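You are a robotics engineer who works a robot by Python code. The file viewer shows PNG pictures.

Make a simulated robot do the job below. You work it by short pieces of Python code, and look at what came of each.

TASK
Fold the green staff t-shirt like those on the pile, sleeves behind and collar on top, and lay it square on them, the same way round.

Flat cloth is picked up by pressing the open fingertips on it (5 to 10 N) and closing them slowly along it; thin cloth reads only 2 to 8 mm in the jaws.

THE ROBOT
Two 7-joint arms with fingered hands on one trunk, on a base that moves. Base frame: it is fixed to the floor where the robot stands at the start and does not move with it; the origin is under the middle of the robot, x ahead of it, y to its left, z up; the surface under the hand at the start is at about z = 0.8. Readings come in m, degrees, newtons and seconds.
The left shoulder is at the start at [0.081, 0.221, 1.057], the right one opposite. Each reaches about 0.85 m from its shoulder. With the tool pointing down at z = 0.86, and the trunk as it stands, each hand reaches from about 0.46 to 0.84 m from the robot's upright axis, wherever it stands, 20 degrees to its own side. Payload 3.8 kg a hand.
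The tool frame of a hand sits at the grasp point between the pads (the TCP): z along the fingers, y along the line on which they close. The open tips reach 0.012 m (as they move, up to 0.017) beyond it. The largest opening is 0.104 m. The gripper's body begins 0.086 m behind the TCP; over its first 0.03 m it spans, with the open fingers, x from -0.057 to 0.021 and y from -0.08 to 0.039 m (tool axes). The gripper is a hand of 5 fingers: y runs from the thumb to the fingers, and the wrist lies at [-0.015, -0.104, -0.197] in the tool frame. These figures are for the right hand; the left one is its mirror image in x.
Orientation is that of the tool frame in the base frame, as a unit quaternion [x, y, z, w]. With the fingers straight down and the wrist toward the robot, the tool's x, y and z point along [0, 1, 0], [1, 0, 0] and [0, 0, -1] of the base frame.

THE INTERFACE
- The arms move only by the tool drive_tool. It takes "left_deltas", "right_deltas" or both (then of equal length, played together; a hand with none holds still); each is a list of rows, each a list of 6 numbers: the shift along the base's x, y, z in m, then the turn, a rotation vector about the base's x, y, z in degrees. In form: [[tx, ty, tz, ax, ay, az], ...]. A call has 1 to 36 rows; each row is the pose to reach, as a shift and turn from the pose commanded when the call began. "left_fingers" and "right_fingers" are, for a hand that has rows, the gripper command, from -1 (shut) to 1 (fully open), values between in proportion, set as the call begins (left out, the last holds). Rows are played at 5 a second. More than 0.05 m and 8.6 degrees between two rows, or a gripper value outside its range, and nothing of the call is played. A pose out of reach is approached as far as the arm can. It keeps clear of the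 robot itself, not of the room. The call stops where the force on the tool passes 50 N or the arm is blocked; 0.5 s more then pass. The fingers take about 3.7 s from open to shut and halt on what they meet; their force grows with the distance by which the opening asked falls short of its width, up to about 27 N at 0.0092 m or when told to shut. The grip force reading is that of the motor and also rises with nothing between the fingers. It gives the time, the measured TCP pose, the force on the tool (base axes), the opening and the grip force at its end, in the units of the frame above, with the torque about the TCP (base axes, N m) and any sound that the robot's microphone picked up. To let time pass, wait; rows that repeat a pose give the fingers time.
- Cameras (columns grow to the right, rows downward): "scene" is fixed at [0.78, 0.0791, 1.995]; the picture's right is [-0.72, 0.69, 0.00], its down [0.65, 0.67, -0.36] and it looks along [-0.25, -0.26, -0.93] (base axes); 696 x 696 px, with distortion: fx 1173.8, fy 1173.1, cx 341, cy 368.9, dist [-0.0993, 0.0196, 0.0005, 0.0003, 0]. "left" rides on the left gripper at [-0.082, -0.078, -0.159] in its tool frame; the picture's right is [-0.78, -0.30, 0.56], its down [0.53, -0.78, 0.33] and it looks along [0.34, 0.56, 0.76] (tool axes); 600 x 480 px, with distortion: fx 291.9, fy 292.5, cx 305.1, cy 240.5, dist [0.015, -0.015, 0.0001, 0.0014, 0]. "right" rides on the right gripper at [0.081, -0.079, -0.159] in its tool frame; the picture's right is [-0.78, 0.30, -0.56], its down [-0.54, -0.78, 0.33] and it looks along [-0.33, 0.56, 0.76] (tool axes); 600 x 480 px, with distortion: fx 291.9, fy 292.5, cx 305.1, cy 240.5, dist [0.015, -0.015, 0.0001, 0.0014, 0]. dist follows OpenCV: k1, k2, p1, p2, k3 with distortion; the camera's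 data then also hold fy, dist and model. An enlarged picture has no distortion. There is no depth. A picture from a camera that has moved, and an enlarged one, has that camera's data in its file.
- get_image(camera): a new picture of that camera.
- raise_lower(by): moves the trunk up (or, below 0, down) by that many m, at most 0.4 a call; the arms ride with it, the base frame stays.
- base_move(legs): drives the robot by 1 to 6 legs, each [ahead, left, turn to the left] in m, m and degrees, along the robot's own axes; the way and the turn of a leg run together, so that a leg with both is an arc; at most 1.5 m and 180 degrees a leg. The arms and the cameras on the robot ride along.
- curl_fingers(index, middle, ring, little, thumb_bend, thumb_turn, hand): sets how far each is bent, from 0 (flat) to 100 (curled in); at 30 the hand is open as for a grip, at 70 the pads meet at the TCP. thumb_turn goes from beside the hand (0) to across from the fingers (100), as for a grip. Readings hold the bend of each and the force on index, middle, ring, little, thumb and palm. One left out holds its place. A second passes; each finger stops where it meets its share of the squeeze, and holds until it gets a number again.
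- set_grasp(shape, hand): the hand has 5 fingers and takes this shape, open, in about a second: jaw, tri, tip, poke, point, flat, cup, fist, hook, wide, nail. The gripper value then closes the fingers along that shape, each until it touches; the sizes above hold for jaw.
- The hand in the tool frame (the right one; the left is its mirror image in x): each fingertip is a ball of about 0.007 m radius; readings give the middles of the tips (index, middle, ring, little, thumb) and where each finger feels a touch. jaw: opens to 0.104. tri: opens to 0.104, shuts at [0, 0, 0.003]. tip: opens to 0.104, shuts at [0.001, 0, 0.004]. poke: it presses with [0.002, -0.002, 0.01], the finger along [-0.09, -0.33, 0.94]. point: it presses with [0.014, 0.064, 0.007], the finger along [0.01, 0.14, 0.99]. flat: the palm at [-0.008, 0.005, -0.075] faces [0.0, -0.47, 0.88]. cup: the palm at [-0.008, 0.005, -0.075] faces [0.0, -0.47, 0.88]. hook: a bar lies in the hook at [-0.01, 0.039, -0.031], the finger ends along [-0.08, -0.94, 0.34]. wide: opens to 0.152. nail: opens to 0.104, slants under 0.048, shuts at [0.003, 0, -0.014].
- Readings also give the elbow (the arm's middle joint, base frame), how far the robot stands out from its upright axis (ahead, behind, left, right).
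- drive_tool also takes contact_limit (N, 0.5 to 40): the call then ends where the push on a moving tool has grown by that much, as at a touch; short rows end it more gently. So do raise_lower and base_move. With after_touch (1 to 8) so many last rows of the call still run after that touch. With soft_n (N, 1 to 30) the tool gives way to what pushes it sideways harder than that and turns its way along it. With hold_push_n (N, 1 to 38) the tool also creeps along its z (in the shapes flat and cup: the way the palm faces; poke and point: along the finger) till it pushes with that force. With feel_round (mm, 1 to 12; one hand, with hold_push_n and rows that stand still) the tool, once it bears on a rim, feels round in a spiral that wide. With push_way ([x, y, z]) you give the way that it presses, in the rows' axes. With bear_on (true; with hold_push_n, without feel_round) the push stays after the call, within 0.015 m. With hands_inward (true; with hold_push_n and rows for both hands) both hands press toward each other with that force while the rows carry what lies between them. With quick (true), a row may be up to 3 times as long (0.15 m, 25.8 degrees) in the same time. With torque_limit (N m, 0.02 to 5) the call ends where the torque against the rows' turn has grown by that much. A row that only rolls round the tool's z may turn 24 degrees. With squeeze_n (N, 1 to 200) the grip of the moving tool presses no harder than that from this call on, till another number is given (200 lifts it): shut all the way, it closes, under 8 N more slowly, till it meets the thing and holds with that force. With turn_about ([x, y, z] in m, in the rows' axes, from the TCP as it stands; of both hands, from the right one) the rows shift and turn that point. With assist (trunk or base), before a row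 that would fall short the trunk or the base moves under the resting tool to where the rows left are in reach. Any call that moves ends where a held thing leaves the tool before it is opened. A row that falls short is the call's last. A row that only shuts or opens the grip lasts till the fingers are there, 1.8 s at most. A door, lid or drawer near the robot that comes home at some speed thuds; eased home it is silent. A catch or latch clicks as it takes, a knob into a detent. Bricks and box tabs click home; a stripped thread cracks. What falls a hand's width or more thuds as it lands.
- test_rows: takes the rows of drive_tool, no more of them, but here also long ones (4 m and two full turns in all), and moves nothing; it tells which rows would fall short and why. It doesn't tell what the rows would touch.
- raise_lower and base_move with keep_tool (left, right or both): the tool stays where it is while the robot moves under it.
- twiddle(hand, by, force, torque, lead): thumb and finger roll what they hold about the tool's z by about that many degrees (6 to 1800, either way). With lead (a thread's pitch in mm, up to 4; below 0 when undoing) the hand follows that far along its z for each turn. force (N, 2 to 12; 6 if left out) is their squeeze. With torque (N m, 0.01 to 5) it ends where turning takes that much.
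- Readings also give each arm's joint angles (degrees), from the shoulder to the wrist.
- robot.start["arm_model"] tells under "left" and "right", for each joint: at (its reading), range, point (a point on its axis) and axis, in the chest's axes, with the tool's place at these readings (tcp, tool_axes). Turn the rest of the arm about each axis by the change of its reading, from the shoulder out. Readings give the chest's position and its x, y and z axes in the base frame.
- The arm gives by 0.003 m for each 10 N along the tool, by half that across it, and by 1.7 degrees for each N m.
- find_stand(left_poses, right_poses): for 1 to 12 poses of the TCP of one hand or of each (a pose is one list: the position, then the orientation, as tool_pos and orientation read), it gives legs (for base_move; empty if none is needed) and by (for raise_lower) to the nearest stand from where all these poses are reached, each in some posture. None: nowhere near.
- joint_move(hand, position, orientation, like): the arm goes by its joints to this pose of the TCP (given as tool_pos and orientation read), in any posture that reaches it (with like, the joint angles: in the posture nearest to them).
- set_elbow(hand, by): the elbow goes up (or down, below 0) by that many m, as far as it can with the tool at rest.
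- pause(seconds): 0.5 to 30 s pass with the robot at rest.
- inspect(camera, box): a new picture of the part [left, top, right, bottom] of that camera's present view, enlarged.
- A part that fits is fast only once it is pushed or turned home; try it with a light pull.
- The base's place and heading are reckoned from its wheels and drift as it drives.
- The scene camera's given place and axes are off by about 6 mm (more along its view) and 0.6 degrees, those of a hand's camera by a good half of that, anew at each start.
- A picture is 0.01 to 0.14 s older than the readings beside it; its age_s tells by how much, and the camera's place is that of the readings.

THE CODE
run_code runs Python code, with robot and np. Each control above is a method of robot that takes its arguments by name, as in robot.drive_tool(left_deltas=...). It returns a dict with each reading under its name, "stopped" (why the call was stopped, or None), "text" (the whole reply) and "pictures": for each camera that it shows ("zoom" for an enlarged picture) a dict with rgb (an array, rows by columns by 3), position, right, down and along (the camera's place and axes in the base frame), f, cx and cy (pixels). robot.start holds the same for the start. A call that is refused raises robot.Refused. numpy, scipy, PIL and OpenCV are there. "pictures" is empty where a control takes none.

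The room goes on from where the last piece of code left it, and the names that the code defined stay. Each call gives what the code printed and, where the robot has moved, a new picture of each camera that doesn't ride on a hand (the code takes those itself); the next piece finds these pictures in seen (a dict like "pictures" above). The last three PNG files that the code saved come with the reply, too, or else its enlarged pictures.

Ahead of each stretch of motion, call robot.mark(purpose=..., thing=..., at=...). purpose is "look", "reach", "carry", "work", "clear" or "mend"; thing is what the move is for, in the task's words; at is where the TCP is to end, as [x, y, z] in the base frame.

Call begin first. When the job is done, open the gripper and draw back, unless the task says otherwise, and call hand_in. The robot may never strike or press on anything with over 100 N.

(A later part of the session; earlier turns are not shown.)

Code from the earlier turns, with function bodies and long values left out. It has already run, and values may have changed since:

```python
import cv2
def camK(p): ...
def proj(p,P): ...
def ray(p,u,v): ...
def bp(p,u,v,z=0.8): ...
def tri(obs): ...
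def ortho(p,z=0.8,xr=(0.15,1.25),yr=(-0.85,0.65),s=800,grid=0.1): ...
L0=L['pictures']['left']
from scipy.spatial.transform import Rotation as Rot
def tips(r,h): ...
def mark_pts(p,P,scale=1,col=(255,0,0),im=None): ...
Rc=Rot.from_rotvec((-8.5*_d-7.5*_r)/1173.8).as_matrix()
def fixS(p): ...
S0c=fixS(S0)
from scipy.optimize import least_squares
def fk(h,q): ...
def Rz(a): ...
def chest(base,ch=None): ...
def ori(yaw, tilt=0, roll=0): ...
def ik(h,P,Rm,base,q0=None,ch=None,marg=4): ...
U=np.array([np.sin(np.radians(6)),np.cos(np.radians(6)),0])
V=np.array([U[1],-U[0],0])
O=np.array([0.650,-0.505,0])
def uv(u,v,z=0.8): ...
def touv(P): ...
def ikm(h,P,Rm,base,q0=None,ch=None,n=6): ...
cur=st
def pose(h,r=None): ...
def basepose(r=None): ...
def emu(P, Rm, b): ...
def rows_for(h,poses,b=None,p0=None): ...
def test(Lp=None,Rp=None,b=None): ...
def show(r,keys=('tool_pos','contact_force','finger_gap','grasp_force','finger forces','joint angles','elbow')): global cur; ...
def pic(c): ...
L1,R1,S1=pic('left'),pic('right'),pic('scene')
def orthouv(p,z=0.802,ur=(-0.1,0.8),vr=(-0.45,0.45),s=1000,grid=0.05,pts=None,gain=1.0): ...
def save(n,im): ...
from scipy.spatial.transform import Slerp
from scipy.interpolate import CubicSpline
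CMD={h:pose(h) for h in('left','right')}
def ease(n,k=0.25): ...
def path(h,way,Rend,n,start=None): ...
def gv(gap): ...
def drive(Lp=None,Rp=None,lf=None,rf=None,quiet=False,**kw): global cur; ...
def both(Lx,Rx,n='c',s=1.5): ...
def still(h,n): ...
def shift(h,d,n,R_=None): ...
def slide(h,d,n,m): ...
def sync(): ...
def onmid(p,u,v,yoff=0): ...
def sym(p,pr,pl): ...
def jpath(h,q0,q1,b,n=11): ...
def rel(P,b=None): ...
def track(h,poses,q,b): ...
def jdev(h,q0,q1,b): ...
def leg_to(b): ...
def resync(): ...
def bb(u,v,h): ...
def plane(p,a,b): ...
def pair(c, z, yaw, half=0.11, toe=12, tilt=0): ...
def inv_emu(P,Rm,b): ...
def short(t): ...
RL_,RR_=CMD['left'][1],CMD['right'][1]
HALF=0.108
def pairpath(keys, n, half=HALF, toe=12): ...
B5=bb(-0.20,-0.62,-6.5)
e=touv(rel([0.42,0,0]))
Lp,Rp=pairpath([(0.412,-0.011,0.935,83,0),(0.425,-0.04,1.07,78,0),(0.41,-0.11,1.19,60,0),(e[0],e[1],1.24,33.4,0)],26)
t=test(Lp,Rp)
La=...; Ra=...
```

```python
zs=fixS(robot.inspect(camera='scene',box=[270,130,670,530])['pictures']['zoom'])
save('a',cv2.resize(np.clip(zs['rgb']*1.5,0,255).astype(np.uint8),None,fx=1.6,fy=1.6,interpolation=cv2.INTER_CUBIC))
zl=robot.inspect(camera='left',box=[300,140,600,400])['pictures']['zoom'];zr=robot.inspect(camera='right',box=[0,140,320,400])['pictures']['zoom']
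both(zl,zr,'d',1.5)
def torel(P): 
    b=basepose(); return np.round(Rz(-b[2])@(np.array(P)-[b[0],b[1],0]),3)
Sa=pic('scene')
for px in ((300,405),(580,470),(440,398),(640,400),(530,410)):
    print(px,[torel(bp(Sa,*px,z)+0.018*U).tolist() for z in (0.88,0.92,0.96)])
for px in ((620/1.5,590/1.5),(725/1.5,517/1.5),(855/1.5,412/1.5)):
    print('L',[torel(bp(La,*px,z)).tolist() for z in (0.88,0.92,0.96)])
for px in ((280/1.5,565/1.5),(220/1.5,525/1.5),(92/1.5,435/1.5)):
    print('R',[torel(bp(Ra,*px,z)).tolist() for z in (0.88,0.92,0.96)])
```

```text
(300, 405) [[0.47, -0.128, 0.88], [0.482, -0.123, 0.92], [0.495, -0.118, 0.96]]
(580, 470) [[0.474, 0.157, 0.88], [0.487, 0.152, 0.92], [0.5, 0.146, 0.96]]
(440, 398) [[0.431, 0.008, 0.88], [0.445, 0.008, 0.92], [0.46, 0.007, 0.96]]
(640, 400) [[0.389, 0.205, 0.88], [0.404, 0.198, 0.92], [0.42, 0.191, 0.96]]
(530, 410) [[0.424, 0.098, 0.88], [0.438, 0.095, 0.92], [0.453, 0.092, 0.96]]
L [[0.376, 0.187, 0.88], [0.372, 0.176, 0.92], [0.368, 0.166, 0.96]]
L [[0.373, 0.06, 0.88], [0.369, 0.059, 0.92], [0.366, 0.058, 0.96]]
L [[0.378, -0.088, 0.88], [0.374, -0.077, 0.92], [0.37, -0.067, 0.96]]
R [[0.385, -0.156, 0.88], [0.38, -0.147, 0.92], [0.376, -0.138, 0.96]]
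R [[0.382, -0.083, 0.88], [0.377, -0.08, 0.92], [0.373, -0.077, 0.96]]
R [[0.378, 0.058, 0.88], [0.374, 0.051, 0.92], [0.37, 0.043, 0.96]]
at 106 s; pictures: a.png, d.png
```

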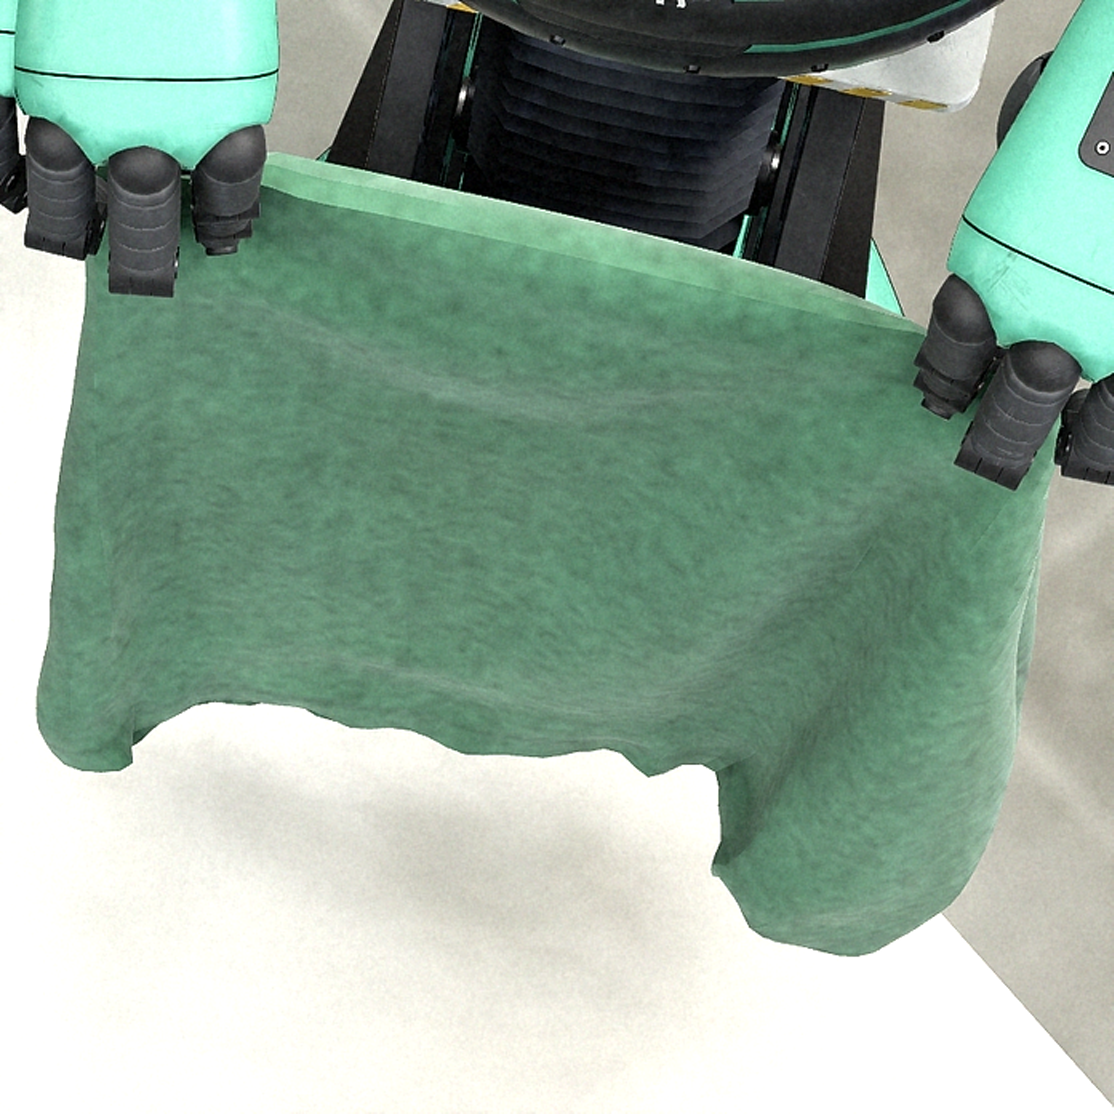

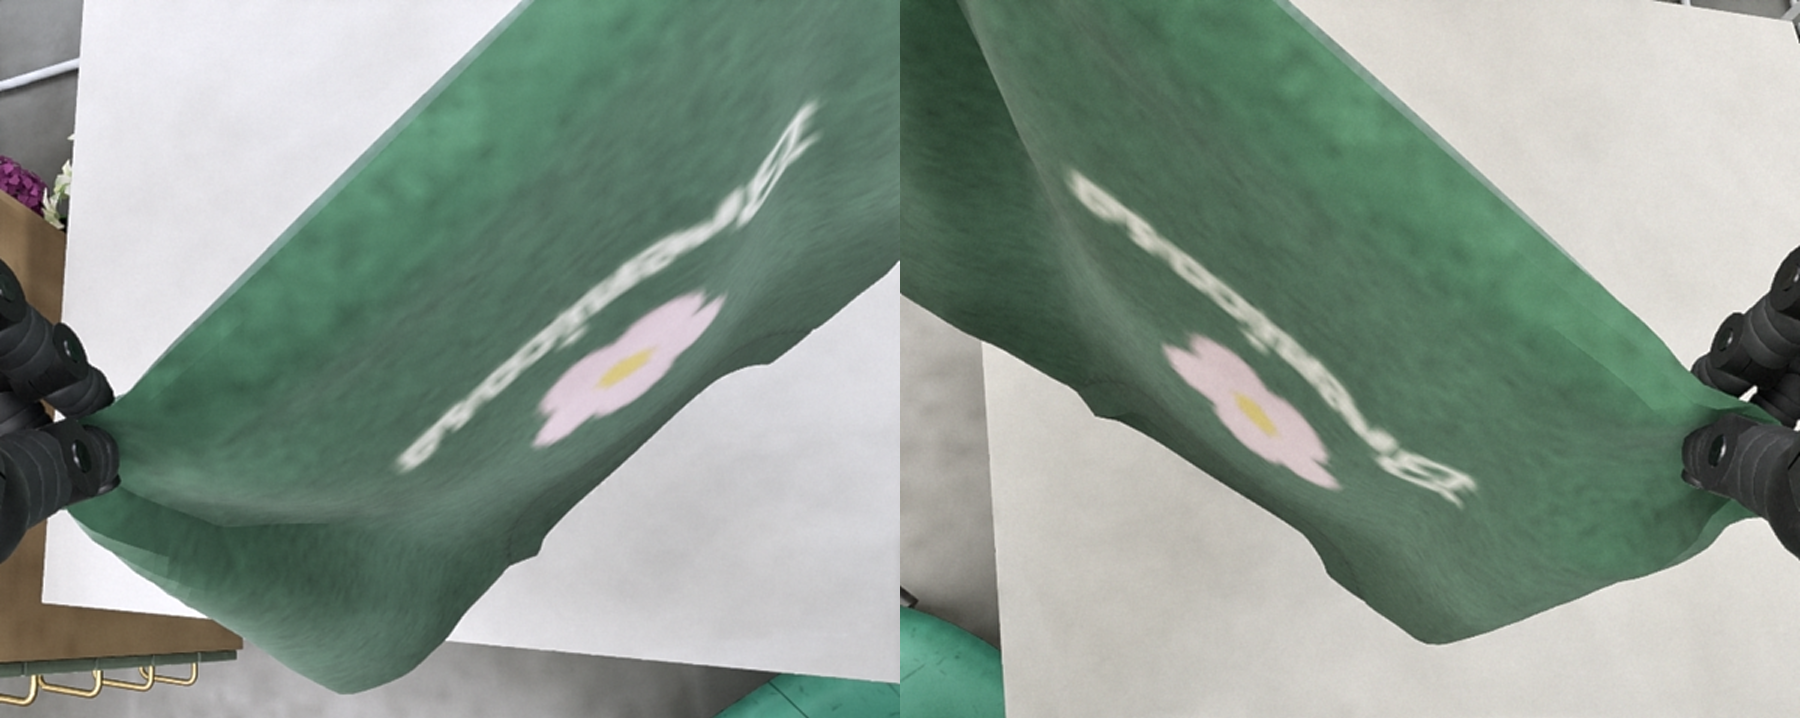

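```python
ax=Rz(basepose()[2])@np.array([1,0,0.])
def rolled(h,a): return Rot.from_rotvec(ax*np.radians(a)).as_matrix()@CMD[h][1]
def turn(h,R_,n,d=(0,0,0)):
    P,R0_=CMD[h]; sl=Slerp([0,1],Rot.from_matrix([R0_,R_])); return [(P+s*np.array(d),sl(min(1,s)).as_matrix()) for s in ease(n)]
Lp=turn('left',rolled('left',-28),7);Rp=turn('right',rolled('right',20),7)
t=test(Lp,Rp);print(t)
def hang():
    La,Ra,Sa=pic('left'),pic('right'),pic('scene'); both(La,Ra); return La,Ra,Sa
if t.startswith('every'):
    robot.mark(purpose='mend',thing='side folds of the hanging green t-shirt',at=CMD['left'][0].tolist())
    r=drive(Lp,Rp)
    Lb,Rb,Sb=hang()
save('a',ortho(S0c,z=0,xr=(-0.8,0.4),yr=(-1.3,0.3),s=500))
```

```text
every row is in reach
t 107.5 stopped None base [0.0926, -0.3627, 33.4] chest [0.1348, -0.3425, 1.0666]
left {'tool_pos': [0.3835, -0.0401, 1.2383], 'contact_force': [0.2, -0.3, -0.8], 'finger_gap': 0.0, 'grasp_force': 27.0, 'finger forces': [0.0, 0.0, 0.1, 0.1, 0.0, 0.0], 'joint angles': [141.3, 59.0, -68.3, 108.0, 111.3, -84.5, 60.1], 'elbow': [0.0261, 0.1331, 1.1701]}
   uv [ 0.434 -0.314]
right {'tool_pos': [0.5017, -0.2209, 1.2368], 'contact_force': [0.2, -0.2, -0.8], 'finger_gap': 0.0, 'grasp_force': 27.2, 'finger forces': [0.1, 0.0, 0.0, 0.1, 0.1, 0.0], 'joint angles': [144.9, 52.3, -70.9, 105.2, 109.1, -89.8, 59.2], 'elbow': [0.529, -0.6041, 1.1951]}
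   uv [ 0.267 -0.177]
  NOTE ["left joints allow a turn about the tool's z of: [140.0, -80.0]", "right joints allow a turn about the tool's z of: [70.0, -130.0]"]
at 108 s; pictures: scene, c.png, a.png
```

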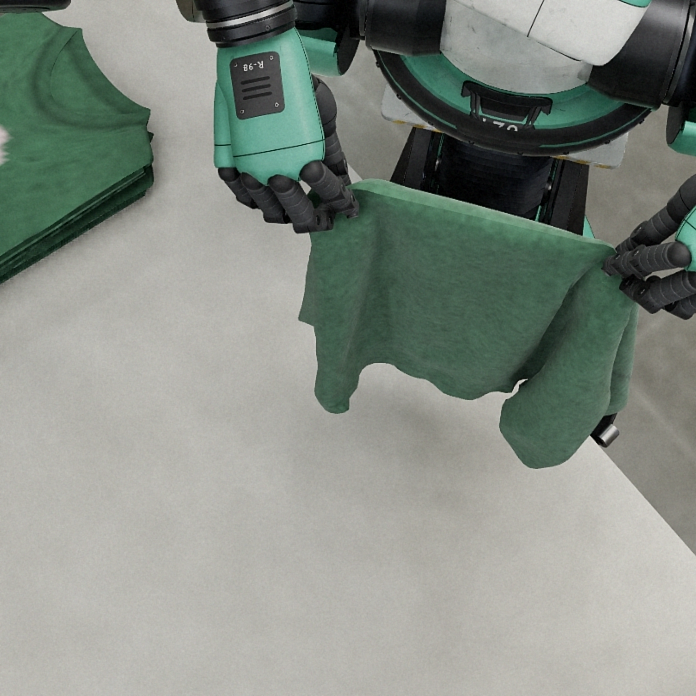

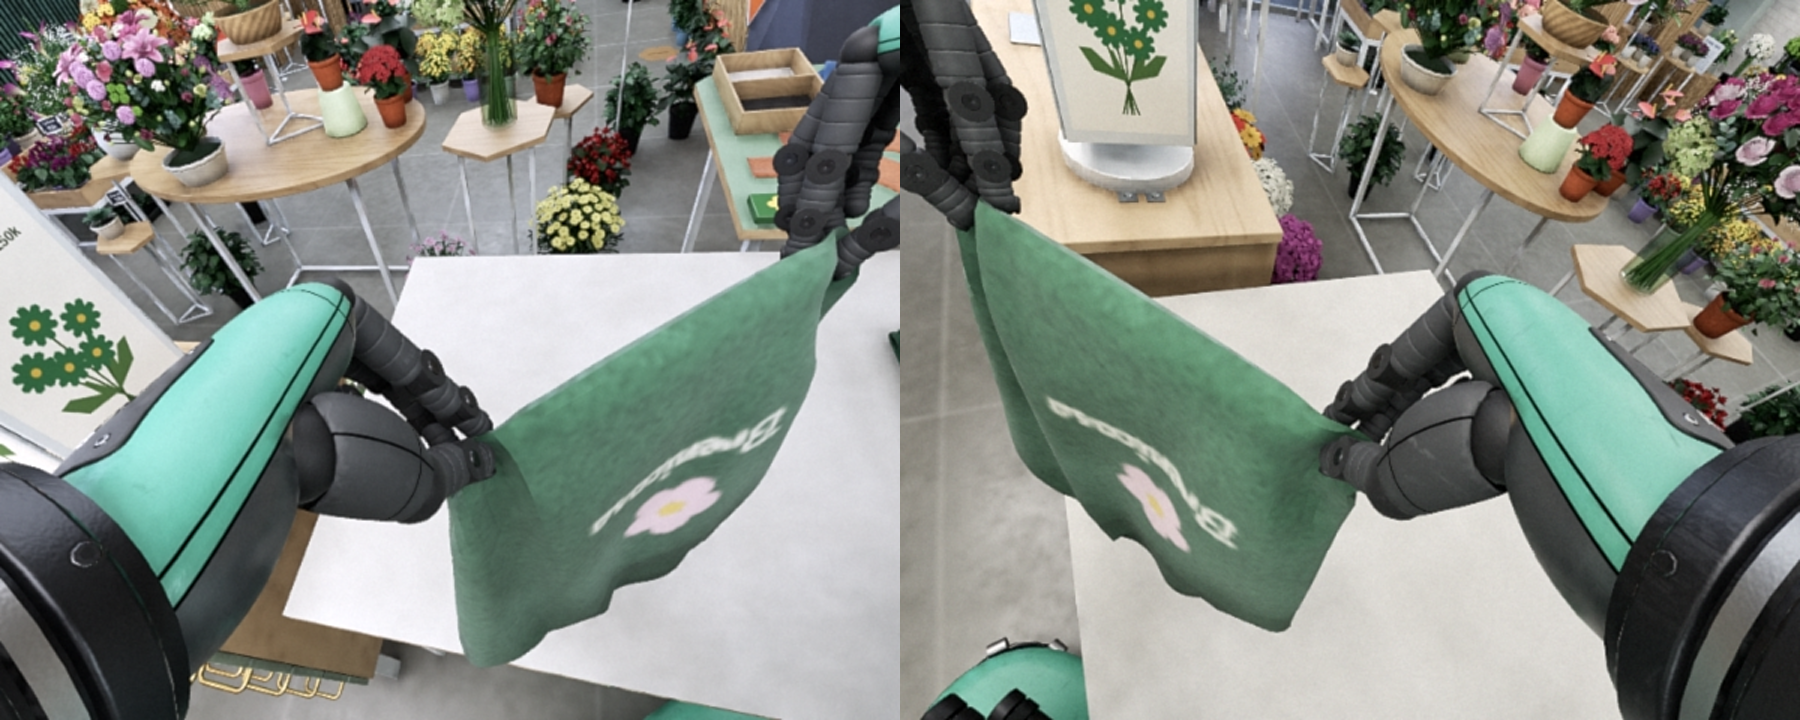

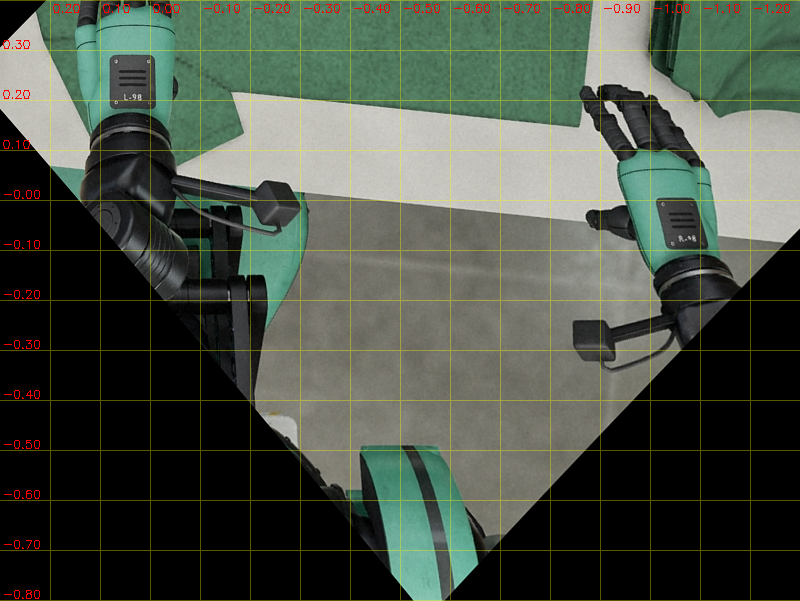

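```python
def rep(p,pxs,s=1,off=0,zs=(0.88,0.92,0.96)):
    for px in pxs: print(px,[torel(bp(p,px[0]/s,px[1]/s,z)+off*U).tolist() for z in zs])
print('scene');rep(Sb,((335,412),(535,467),(627,405),(300,320),(610,420)),1,0.018)
print('L');rep(Lb,((465,655),(495,666),(607,611),(703,538),(745,500)),1.5)
print('R');rep(Rb,((390,630),(275,600),(213,540),(160,492),(125,460)),1.5)
print(tri([(Lb,607/1.5,611/1.5),(Rb,213/1.5,540/1.5)]))
zs=fixS(robot.inspect(camera='scene',box=[270,130,670,530])['pictures']['zoom'])
save('a',cv2.resize(np.clip(zs['rgb']*1.5,0,255).astype(np.uint8),None,fx=1.6,fy=1.6,interpolation=cv2.INTER_CUBIC))
```

```text
scene
(335, 412) [[0.469, -0.092, 0.88], [0.482, -0.088, 0.92], [0.495, -0.085, 0.96]]
(535, 467) [[0.481, 0.113, 0.88], [0.494, 0.109, 0.92], [0.506, 0.105, 0.96]]
(627, 405) [[0.397, 0.193, 0.88], [0.412, 0.186, 0.92], [0.428, 0.18, 0.96]]
(300, 320) [[0.38, -0.15, 0.88], [0.396, -0.144, 0.92], [0.412, -0.139, 0.96]]
(610, 420) [[0.416, 0.179, 0.88], [0.431, 0.172, 0.92], [0.446, 0.166, 0.96]]
L
(465, 655) [[0.402, 0.178, 0.88], [0.396, 0.175, 0.92], [0.391, 0.171, 0.96]]
(495, 666) [[0.38, 0.156, 0.88], [0.376, 0.154, 0.92], [0.372, 0.152, 0.96]]
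(607, 611) [[0.367, 0.031, 0.88], [0.364, 0.039, 0.92], [0.361, 0.046, 0.96]]
(703, 538) [[0.374, -0.101, 0.88], [0.371, -0.084, 0.92], [0.367, -0.066, 0.96]]
(745, 500) [[0.383, -0.169, 0.88], [0.378, -0.147, 0.92], [0.374, -0.124, 0.96]]
R
(390, 630) [[0.393, -0.161, 0.88], [0.388, -0.157, 0.92], [0.383, -0.152, 0.96]]
(275, 600) [[0.359, -0.046, 0.88], [0.356, -0.051, 0.92], [0.354, -0.055, 0.96]]
(213, 540) [[0.371, 0.042, 0.88], [0.367, 0.031, 0.92], [0.364, 0.02, 0.96]]
(160, 492) [[0.379, 0.119, 0.88], [0.375, 0.102, 0.92], [0.371, 0.085, 0.96]]
(125, 460) [[0.385, 0.172, 0.88], [0.381, 0.151, 0.92], [0.376, 0.131, 0.96]]
(array([ 0.37940404, -0.13104916,  0.90328653]), [np.float64(0.0017212116858262262), np.float64(0.0017212116858261253)])
at 108 s; pictures: a.png
```

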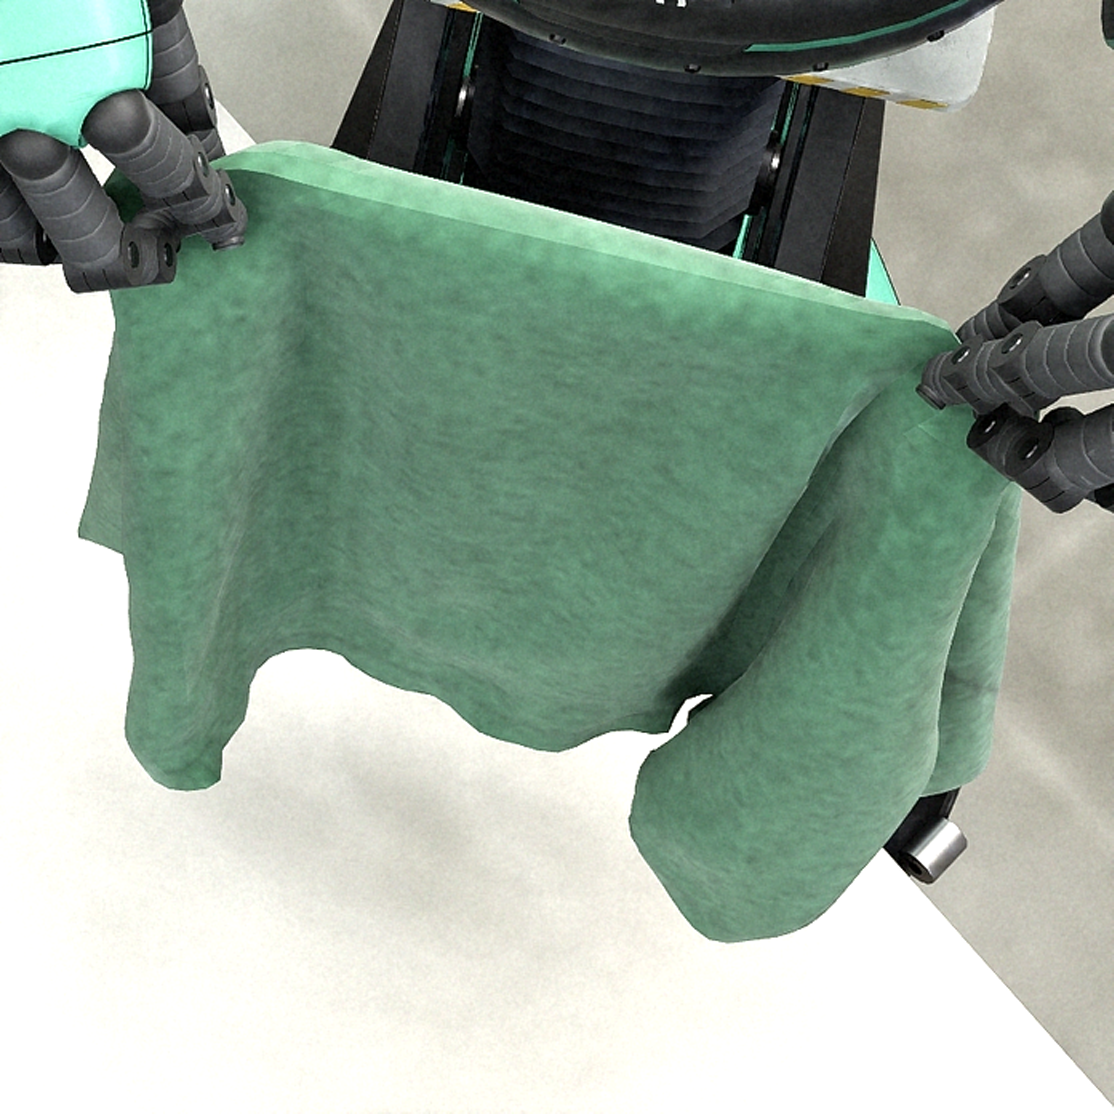

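```python
B6=bb(0.25,-0.81,-6)
def pairr(u,v,z,rl,rr,half=HALF,toe=12,yaw=-6,tilt=0):
    a,b_=pair((u,v),z,yaw,half,toe,tilt); ax=Rz(yaw)@np.array([1,0,0.])
    f=lambda g:Rot.from_rotvec(ax*np.radians(g)).as_matrix()
    return (a[0],f(rl)@a[1]),(b_[0],f(rr)@b_[1])
def keypath(keys,n,w):
    K=np.array(keys,float); w=np.array(w)
    d=np.r_[0,np.cumsum(np.sqrt(np.linalg.norm(np.diff(K,axis=0)*w,axis=1))+1e-6)]
    D=CubicSpline(d,K,bc_type='natural')(np.linspace(0,d[-1],300)) if len(K)>2 else np.linspace(K[0],K[1],300)
    a=np.r_[0,np.cumsum(np.linalg.norm(np.diff(D,axis=0)*w,axis=1)+1e-9)];a/=a[-1]
    return [[np.interp(x,a,D[:,k]) for k in range(K.shape[1])] for x in ease(n)]
def laykeys(u,v0):
    return [(u,v0,1.24,-28,20),(u,-0.435,1.19,-28,16),(u,-0.43,1.125,-28,12),(u,-0.35,1.08,-26,10),(u,-0.21,0.965,-14,5),(u,-0.07,0.85,0,0)]
pp=[pairr(*k) for k in keypath(laykeys(0.25,-0.39),32,[1,1,1,.002,.002])]
print(test([p[0] for p in pp]+[pairr(0.25,-0.04,0.83,0,0)[0]],[p[1] for p in pp]+[pairr(0.25,-0.04,0.83,0,0)[1]],B6))
```

```text
every row is in reach
at 108 s; pictures: scene
```

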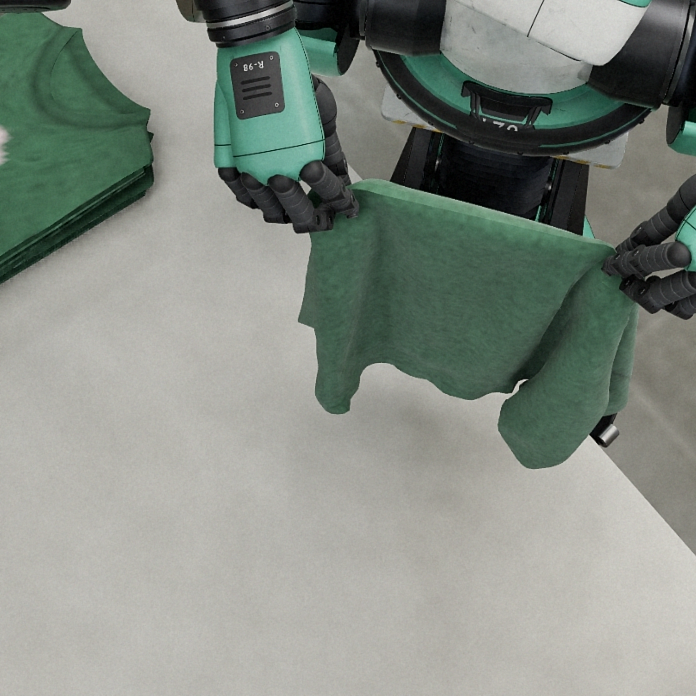

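```python
robot.mark(purpose='mend',thing='green t-shirt, laid on the table to tuck its left side in again',at=uv(0.36,-0.045,0.83).tolist())
r=robot.base_move(legs=[leg_to(B6)]); show(r); resync()
r=robot.pause(seconds=0.8); cur=r
Lb,Rb,Sb=hang()
c=proj(Sb,uv(0.25,-0.39,1.05))[0]; print(c)
x0=int(np.clip(c[0]-170,0,356));y0=int(np.clip(c[1]-170,0,356))
zs=fixS(robot.inspect(camera='scene',box=[x0,y0,x0+340,y0+340])['pictures']['zoom'])
save('a',cv2.resize(np.clip(zs['rgb']*1.5,0,255).astype(np.uint8),None,fx=1.6,fy=1.6,interpolation=cv2.INTER_CUBIC))
save('b',np.hstack([orthouv(Lb,z=0.8,ur=(-0.45,0.85),vr=(-0.5,0.45),s=650),orthouv(Rb,z=0.8,ur=(-0.45,0.85),vr=(-0.5,0.45),s=650)]))
```

```text
t 110.9 stopped None base [-0.1264, -0.1708, -6.7] chest [-0.0822, -0.1783, 1.0666]
left {'tool_pos': [0.3032, -0.1082, 1.2381], 'contact_force': [0.0, -0.5, -0.8], 'finger_gap': 0.0, 'grasp_force': 26.8, 'finger forces': [0.0, 0.0, 0.0, 0.1, 0.0, 0.1], 'joint angles': [141.3, 58.9, -68.4, 108.0, 111.3, -84.6, 60.1], 'elbow': [0.1419, 0.2559, 1.1701]}
   uv [ 0.358 -0.386]
right {'tool_pos': [0.2764, -0.3232, 1.2363], 'contact_force': [0.2, -0.1, -0.7], 'finger_gap': 0.0, 'grasp_force': 27.5, 'finger forces': [0.0, 0.0, 0.0, 0.0, 0.0, 0.1], 'joint angles': [144.9, 52.4, -70.9, 105.2, 109.1, -89.9, 59.1], 'elbow': [0.0488, -0.6312, 1.1941]}
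   uv [ 0.142 -0.391]
[512.57613512 167.40973809]
at 113 s; pictures: scene, c.png, a.png, b.png
```

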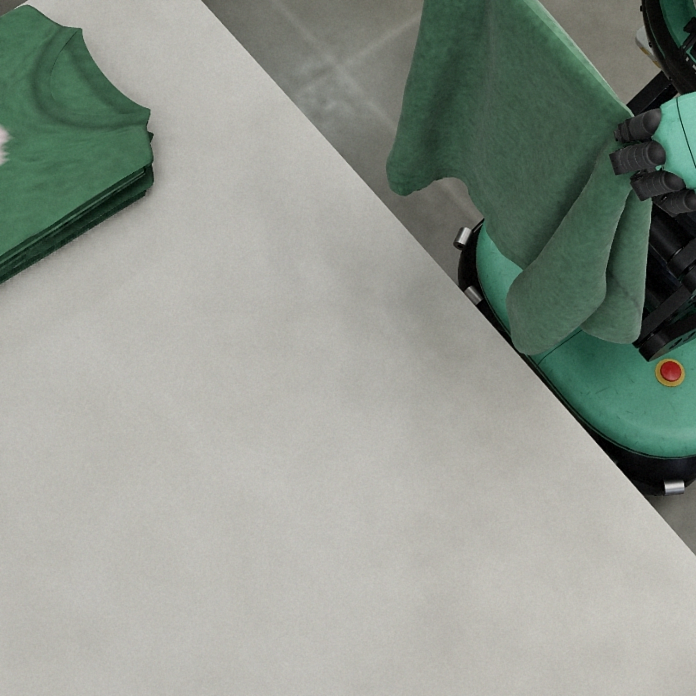

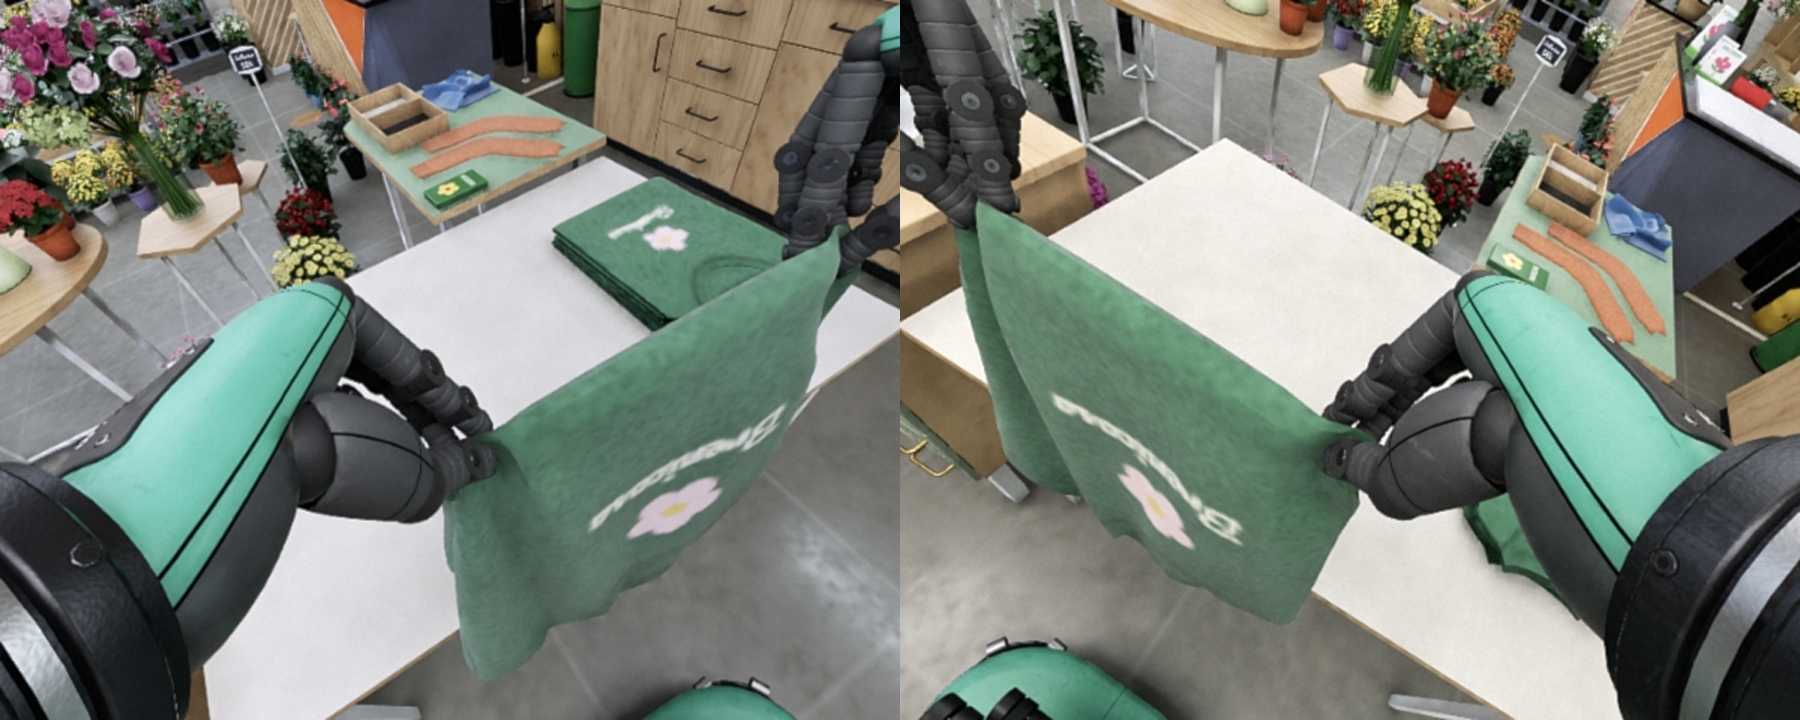

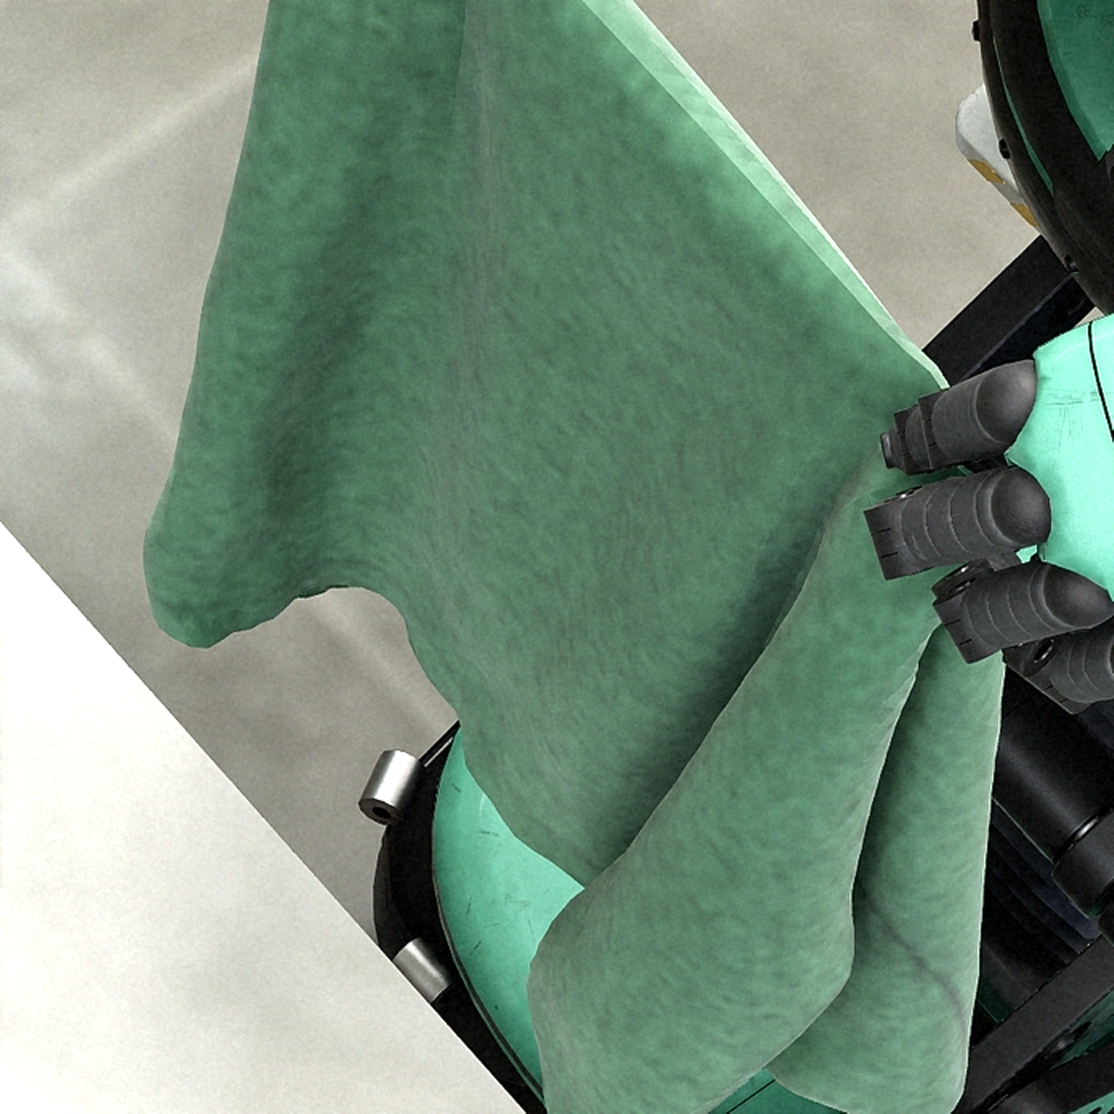

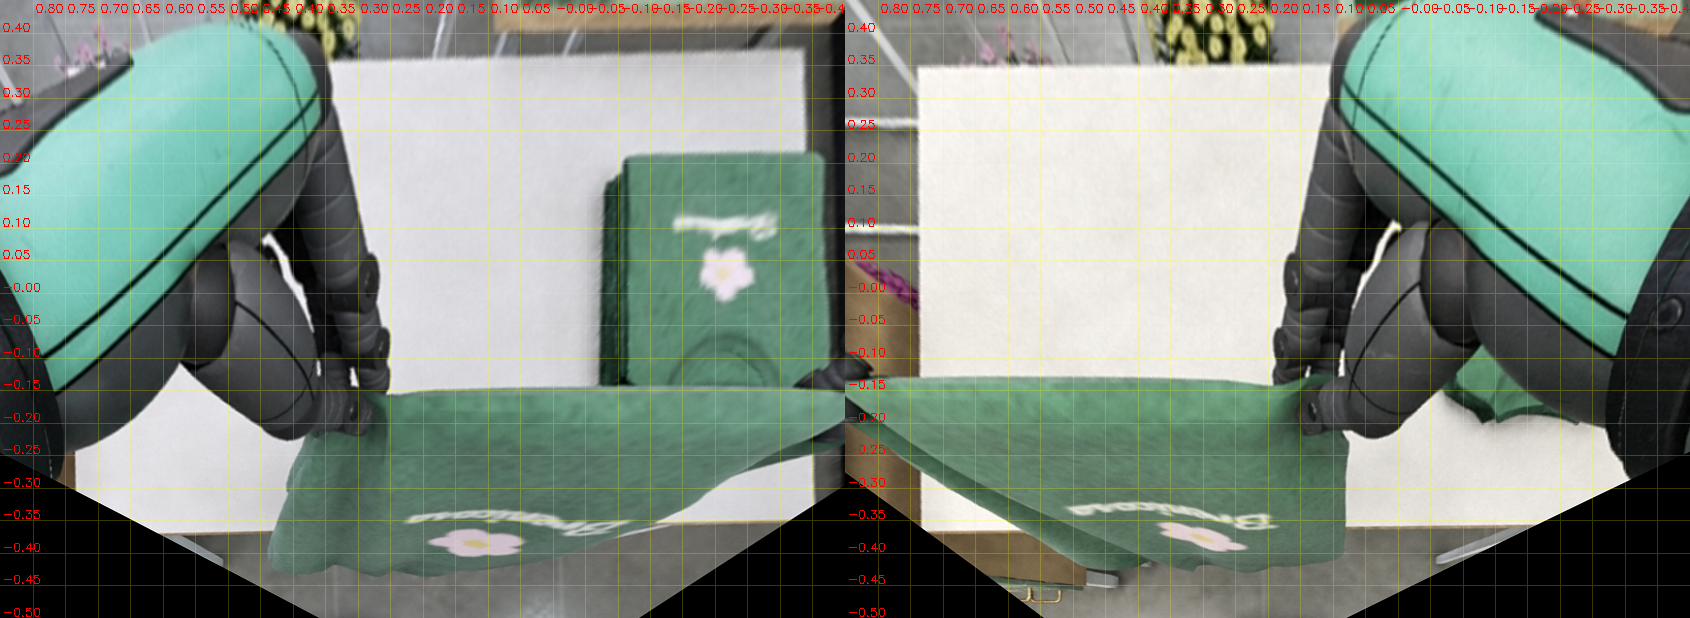

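```python
O0,U0,V0=O.copy(),U.copy(),V.copy(); Rc0=Rc.copy(); ori0=ori
REG=[0.,0.,0.]   # shift x,y and turn (deg) from the table-fixed frame to the reckoned one, about O0
def setreg(dx,dy,a):
    global O,U,V
    REG[:]=[dx,dy,a]; O=O0+[dx,dy,0]; U=Rz(a)@U0; V=Rz(a)@V0
def fixS(p):
    q=dict(p); Ra_=Rz(REG[2])
    for k in('right','down','along'): q[k]=Ra_@Rc0@np.array(p[k])
    q['position']=O+Ra_@(np.array(p['position'])-O0)
    return q
def edge_pts(p,a,b,z=0.8,n=12,span=0.07):
    # points where the white table top ends, looked for across the line a-b given in (u,v)
    a=np.array(a,float);b=np.array(b,float); t=(b-a)/np.linalg.norm(b-a); nn=np.array([t[1],-t[0]]); out=[]
    g=p['rgb'].astype(np.float32).min(2)
    for s in np.linspace(0,1,n):
        ds=np.linspace(-span,span,281); Q=a+s*(b-a)+np.outer(ds,nn)
        P=O+Q[:,:1]*U+Q[:,1:]*V+[0,0,z]; m=proj(p,P).astype(np.float32)
        if m.min()<1 or m[:,0].max()>g.shape[1]-2 or m[:,1].max()>g.shape[0]-2: continue
        w=cv2.remap(g,m[:,0][None],m[:,1][None],cv2.INTER_LINEAR)[0]; d=np.abs(np.gradient(cv2.GaussianBlur(w[None],(9,1),2)[0]))
        out.append(Q[d.argmax()])
    return np.round(np.array(out),3)
for nm,p,a,b_ in (('L0 left',L0,(0.73,0.2),(0.73,0.33)),('L0 far',L0,(0.6,0.36),(0.7,0.36)),('R1 near',R1,(-0.05,-0.36),(-0.33,-0.36)),('R1 right',R1,(-0.37,0.25),(-0.37,0.33)),
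   ('Rb left',Rb,(0.78,0.1),(0.78,0.3)),('Rb far',Rb,(0.2,0.35),(0.7,0.35)),('Lb far',Lb,(-0.25,0.36),(0.3,0.36)),('Lb right',Lb,(-0.34,0.26),(-0.34,0.34)),('Lb near',Lb,(0.52,-0.36),(0.72,-0.36)),('Rb near',Rb,(0.08,-0.36),(-0.15,-0.36))):
    print(nm,edge_pts(p,a,b_,n=4,span=0.03).tolist())
```

```text
L0 left [[0.702, 0.2], [0.725, 0.243], [0.759, 0.287], [0.736, 0.33]]
L0 far [[0.6, 0.366], [0.633, 0.372], [0.667, 0.364], [0.7, 0.382]]
R1 near [[-0.05, -0.358], [-0.143, -0.358], [-0.237, -0.359], [-0.33, -0.359]]
R1 right [[-0.393, 0.25], [-0.394, 0.277], [-0.394, 0.303], [-0.395, 0.33]]
Rb left [[0.761, 0.1], [0.776, 0.167], [0.775, 0.233], [0.762, 0.3]]
Rb far [[0.2, 0.352], [0.367, 0.364], [0.533, 0.349], [0.7, 0.35]]
Lb far [[-0.25, 0.373], [-0.067, 0.367], [0.117, 0.363], [0.3, 0.357]]
Lb right [[-0.346, 0.26], [-0.322, 0.287], [-0.312, 0.313], [-0.343, 0.34]]
Lb near [[0.52, -0.368]]
Rb near [[0.08, -0.36], [0.003, -0.359], [-0.073, -0.358]]
at 113 s; pictures: none, as the robot has not moved
```

```python
d=0.052*U0+0.004*V0; setreg(d[0],d[1],1.0)
print(touv(bp(Rb,326/1.5,139/1.5)),touv(bp(Lb,606/1.5,158/1.5)),touv(bp(Lb,553/1.5,229/1.5,0.845)),touv(bp(Lb,657/1.5,178/1.5,0.845)))
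print('hands',touv(cur['left_tool_pos']),touv(cur['right_tool_pos']),'base',touv([*basepose()[:2],0]))
Sb=pic('scene')
for px in ((515,345),(395,190),(600,300),(640,335)): print(px,[touv(bp(Sb,*px,z)).tolist() for z in (0.88,0.92)])
YW=-6+REG[2]
def pr(k): return pairr(*k,yaw=YW)
uc=0.205
for vb in (-0.46,-0.48,-0.50):
    keys=[(0.197,-0.388,1.237,-28,20),(uc,vb+0.01,1.2,-26,12),(uc,vb,1.12,-24,8),(uc,-0.40,1.07,-24,6),(uc,-0.30,1.02,-20,4),(uc,-0.19,0.945,-12,2),(uc,-0.07,0.85,0,0)]
    pp=[pr(k) for k in keypath(keys,34,[1,1,1,.002,.002])]
    print(vb,short(test([p[0] for p in pp]+[pr((uc,-0.04,0.83,0,0))[0]],[p[1] for p in pp]+[pr((uc,-0.04,0.83,0,0))[1]])))
```

```text
[0.674 0.352] [-0.441  0.346] [-0.131  0.147] [-0.402  0.144]
hands [ 0.315 -0.386] [ 0.098 -0.394] base [ 0.214 -0.808]
(515, 345) [[0.348, -0.338], [0.356, -0.323]]
(395, 190) [[0.132, -0.354], [0.148, -0.338]]
(600, 300) [[0.364, -0.441], [0.372, -0.423]]
(640, 335) [[0.419, -0.448], [0.425, -0.429]]
-0.46 every row is in reach
-0.48 every row is in reach
-0.5 every row is in reach
at 113 s; pictures: scene
```

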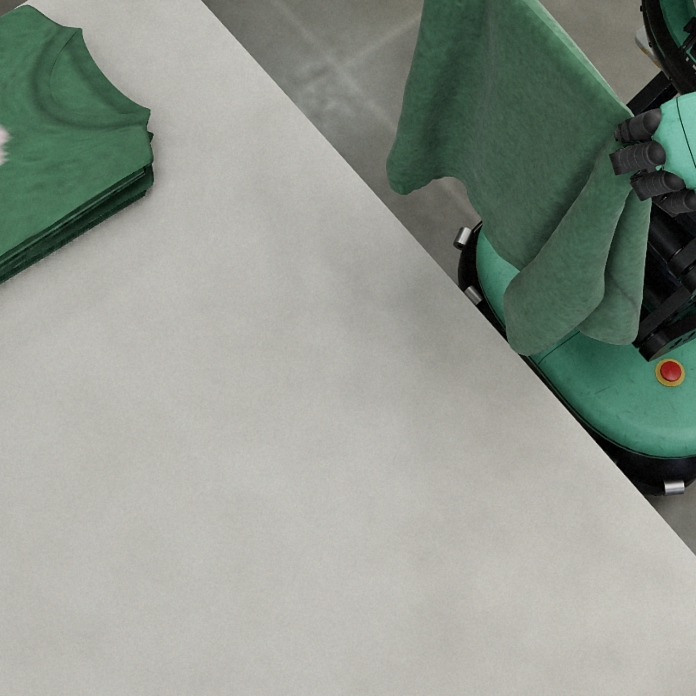

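```python
setreg(0,0,0)
def fitreg(obs):
    # obs: (measured base-frame point, table-fixed (u,v))
    A=np.array([o[0][:2] for o in obs]);Bq=np.array([(o[1][0]*U0+o[1][1]*V0)[:2] for o in obs])
    f=lambda x:((Bq@Rz(x[2])[:2,:2].T)+O0[:2]+x[:2]-A).ravel()
    s=least_squares(f,[0,0,0.]); return s.x,np.round(s.fun,3)
print('ref',touv(bp(L0,279,173)),touv(bp(R1,384,133)),touv(bp(R1,308.5,433)),touv([0.7933,-0.6043,0]),touv(bp(R1,372,163,0.843)))
print('now',touv(bp(Rb,326/1.5,139/1.5)),touv(bp(Lb,606/1.5,158/1.5)),touv(bp(Lb,553/1.5,229/1.5,0.843)),touv(bp(Lb,657/1.5,178/1.5,0.843)))
Sb=pic('scene')
print('hands',touv(cur['left_tool_pos']),touv(cur['right_tool_pos']),'base',touv([*basepose()[:2],0]))
for px in ((515,345),(395,190),(600,300),(640,335)): print(px,[touv(bp(Sb,*px,z)).tolist() for z in (0.88,0.92)])
```

```text
ref [0.728 0.36 ] [-0.393  0.346] [-0.395 -0.358] [-0.084  0.153] [-0.352  0.145]
now [0.732 0.344] [-0.383  0.358] [-0.078  0.155] [-0.35   0.157]
hands [ 0.36  -0.388] [ 0.143 -0.392] base [ 0.252 -0.807]
(515, 345) [[0.348, -0.338], [0.356, -0.323]]
(395, 190) [[0.132, -0.354], [0.148, -0.338]]
(600, 300) [[0.364, -0.441], [0.372, -0.423]]
(640, 335) [[0.419, -0.448], [0.425, -0.429]]
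at 113 s; pictures: none, as the robot has not moved
```

```python
d=0.003*V0; setreg(d[0],d[1],1.0); YW=-5.0
uc=0.25
keys=[(0.245,-0.388,1.237,-28,20),(uc,-0.445,1.195,-26,12),(uc,-0.455,1.115,-24,8),(uc,-0.39,1.07,-24,6),(uc,-0.30,1.015,-20,4),(uc,-0.19,0.94,-12,2),(uc,-0.075,0.855,0,0)]
pp=[pr(k) for k in keypath(keys,36,[1,1,1,.002,.002])]
Lp,Rp=[p[0] for p in pp],[p[1] for p in pp]
print(touv(CMD['left'][0]),touv(CMD['right'][0]),touv(Lp[0][0]),touv(Rp[0][0]))
t=test(Lp,Rp);print(t)
if t.startswith('every'):
    r=drive(Lp,Rp)
    Lb,Rb,Sb=hang()
    save('a',orthouv(Sb,z=0.812,ur=(-0.1,0.6),vr=(-0.5,0.1),s=1400,gain=1.3))
```

```text
[ 0.365 -0.383] [ 0.149 -0.391] [ 0.353 -0.391] [ 0.137 -0.391]
every row is in reach
t 121.6 stopped None base [-0.1265, -0.1705, -6.7] chest [-0.0828, -0.177, 1.0669]
left {'tool_pos': [0.6085, -0.1408, 0.8554], 'contact_force': [-0.5, -0.2, 0.0], 'finger_gap': 0.0, 'grasp_force': 26.9, 'finger forces': [0.1, 0.0, 0.0, 0.1, 0.0, 0.1], 'joint angles': [107.9, 28.7, -96.6, 68.0, 74.1, -54.7, 36.0], 'elbow': [0.2631, 0.1199, 1.07]}
   uv [ 0.359 -0.076]
right {'tool_pos': [0.5898, -0.3563, 0.8559], 'contact_force': [-0.2, -0.3, 0.1], 'finger_gap': 0.0, 'grasp_force': 27.7, 'finger forces': [0.1, 0.0, 0.0, 0.1, 0.0, 0.0], 'joint angles': [106.6, 24.9, -94.6, 63.3, 75.5, -54.5, 30.6], 'elbow': [0.1929, -0.5298, 1.0649]}
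   uv [ 0.143 -0.076]
  NOTE ["left joints allow a turn about the tool's z of: [60.0, -70.0]", "right joints allow a turn about the tool's z of: [70.0, -50.0]"]
at 122 s; pictures: scene, c.png, a.png
```

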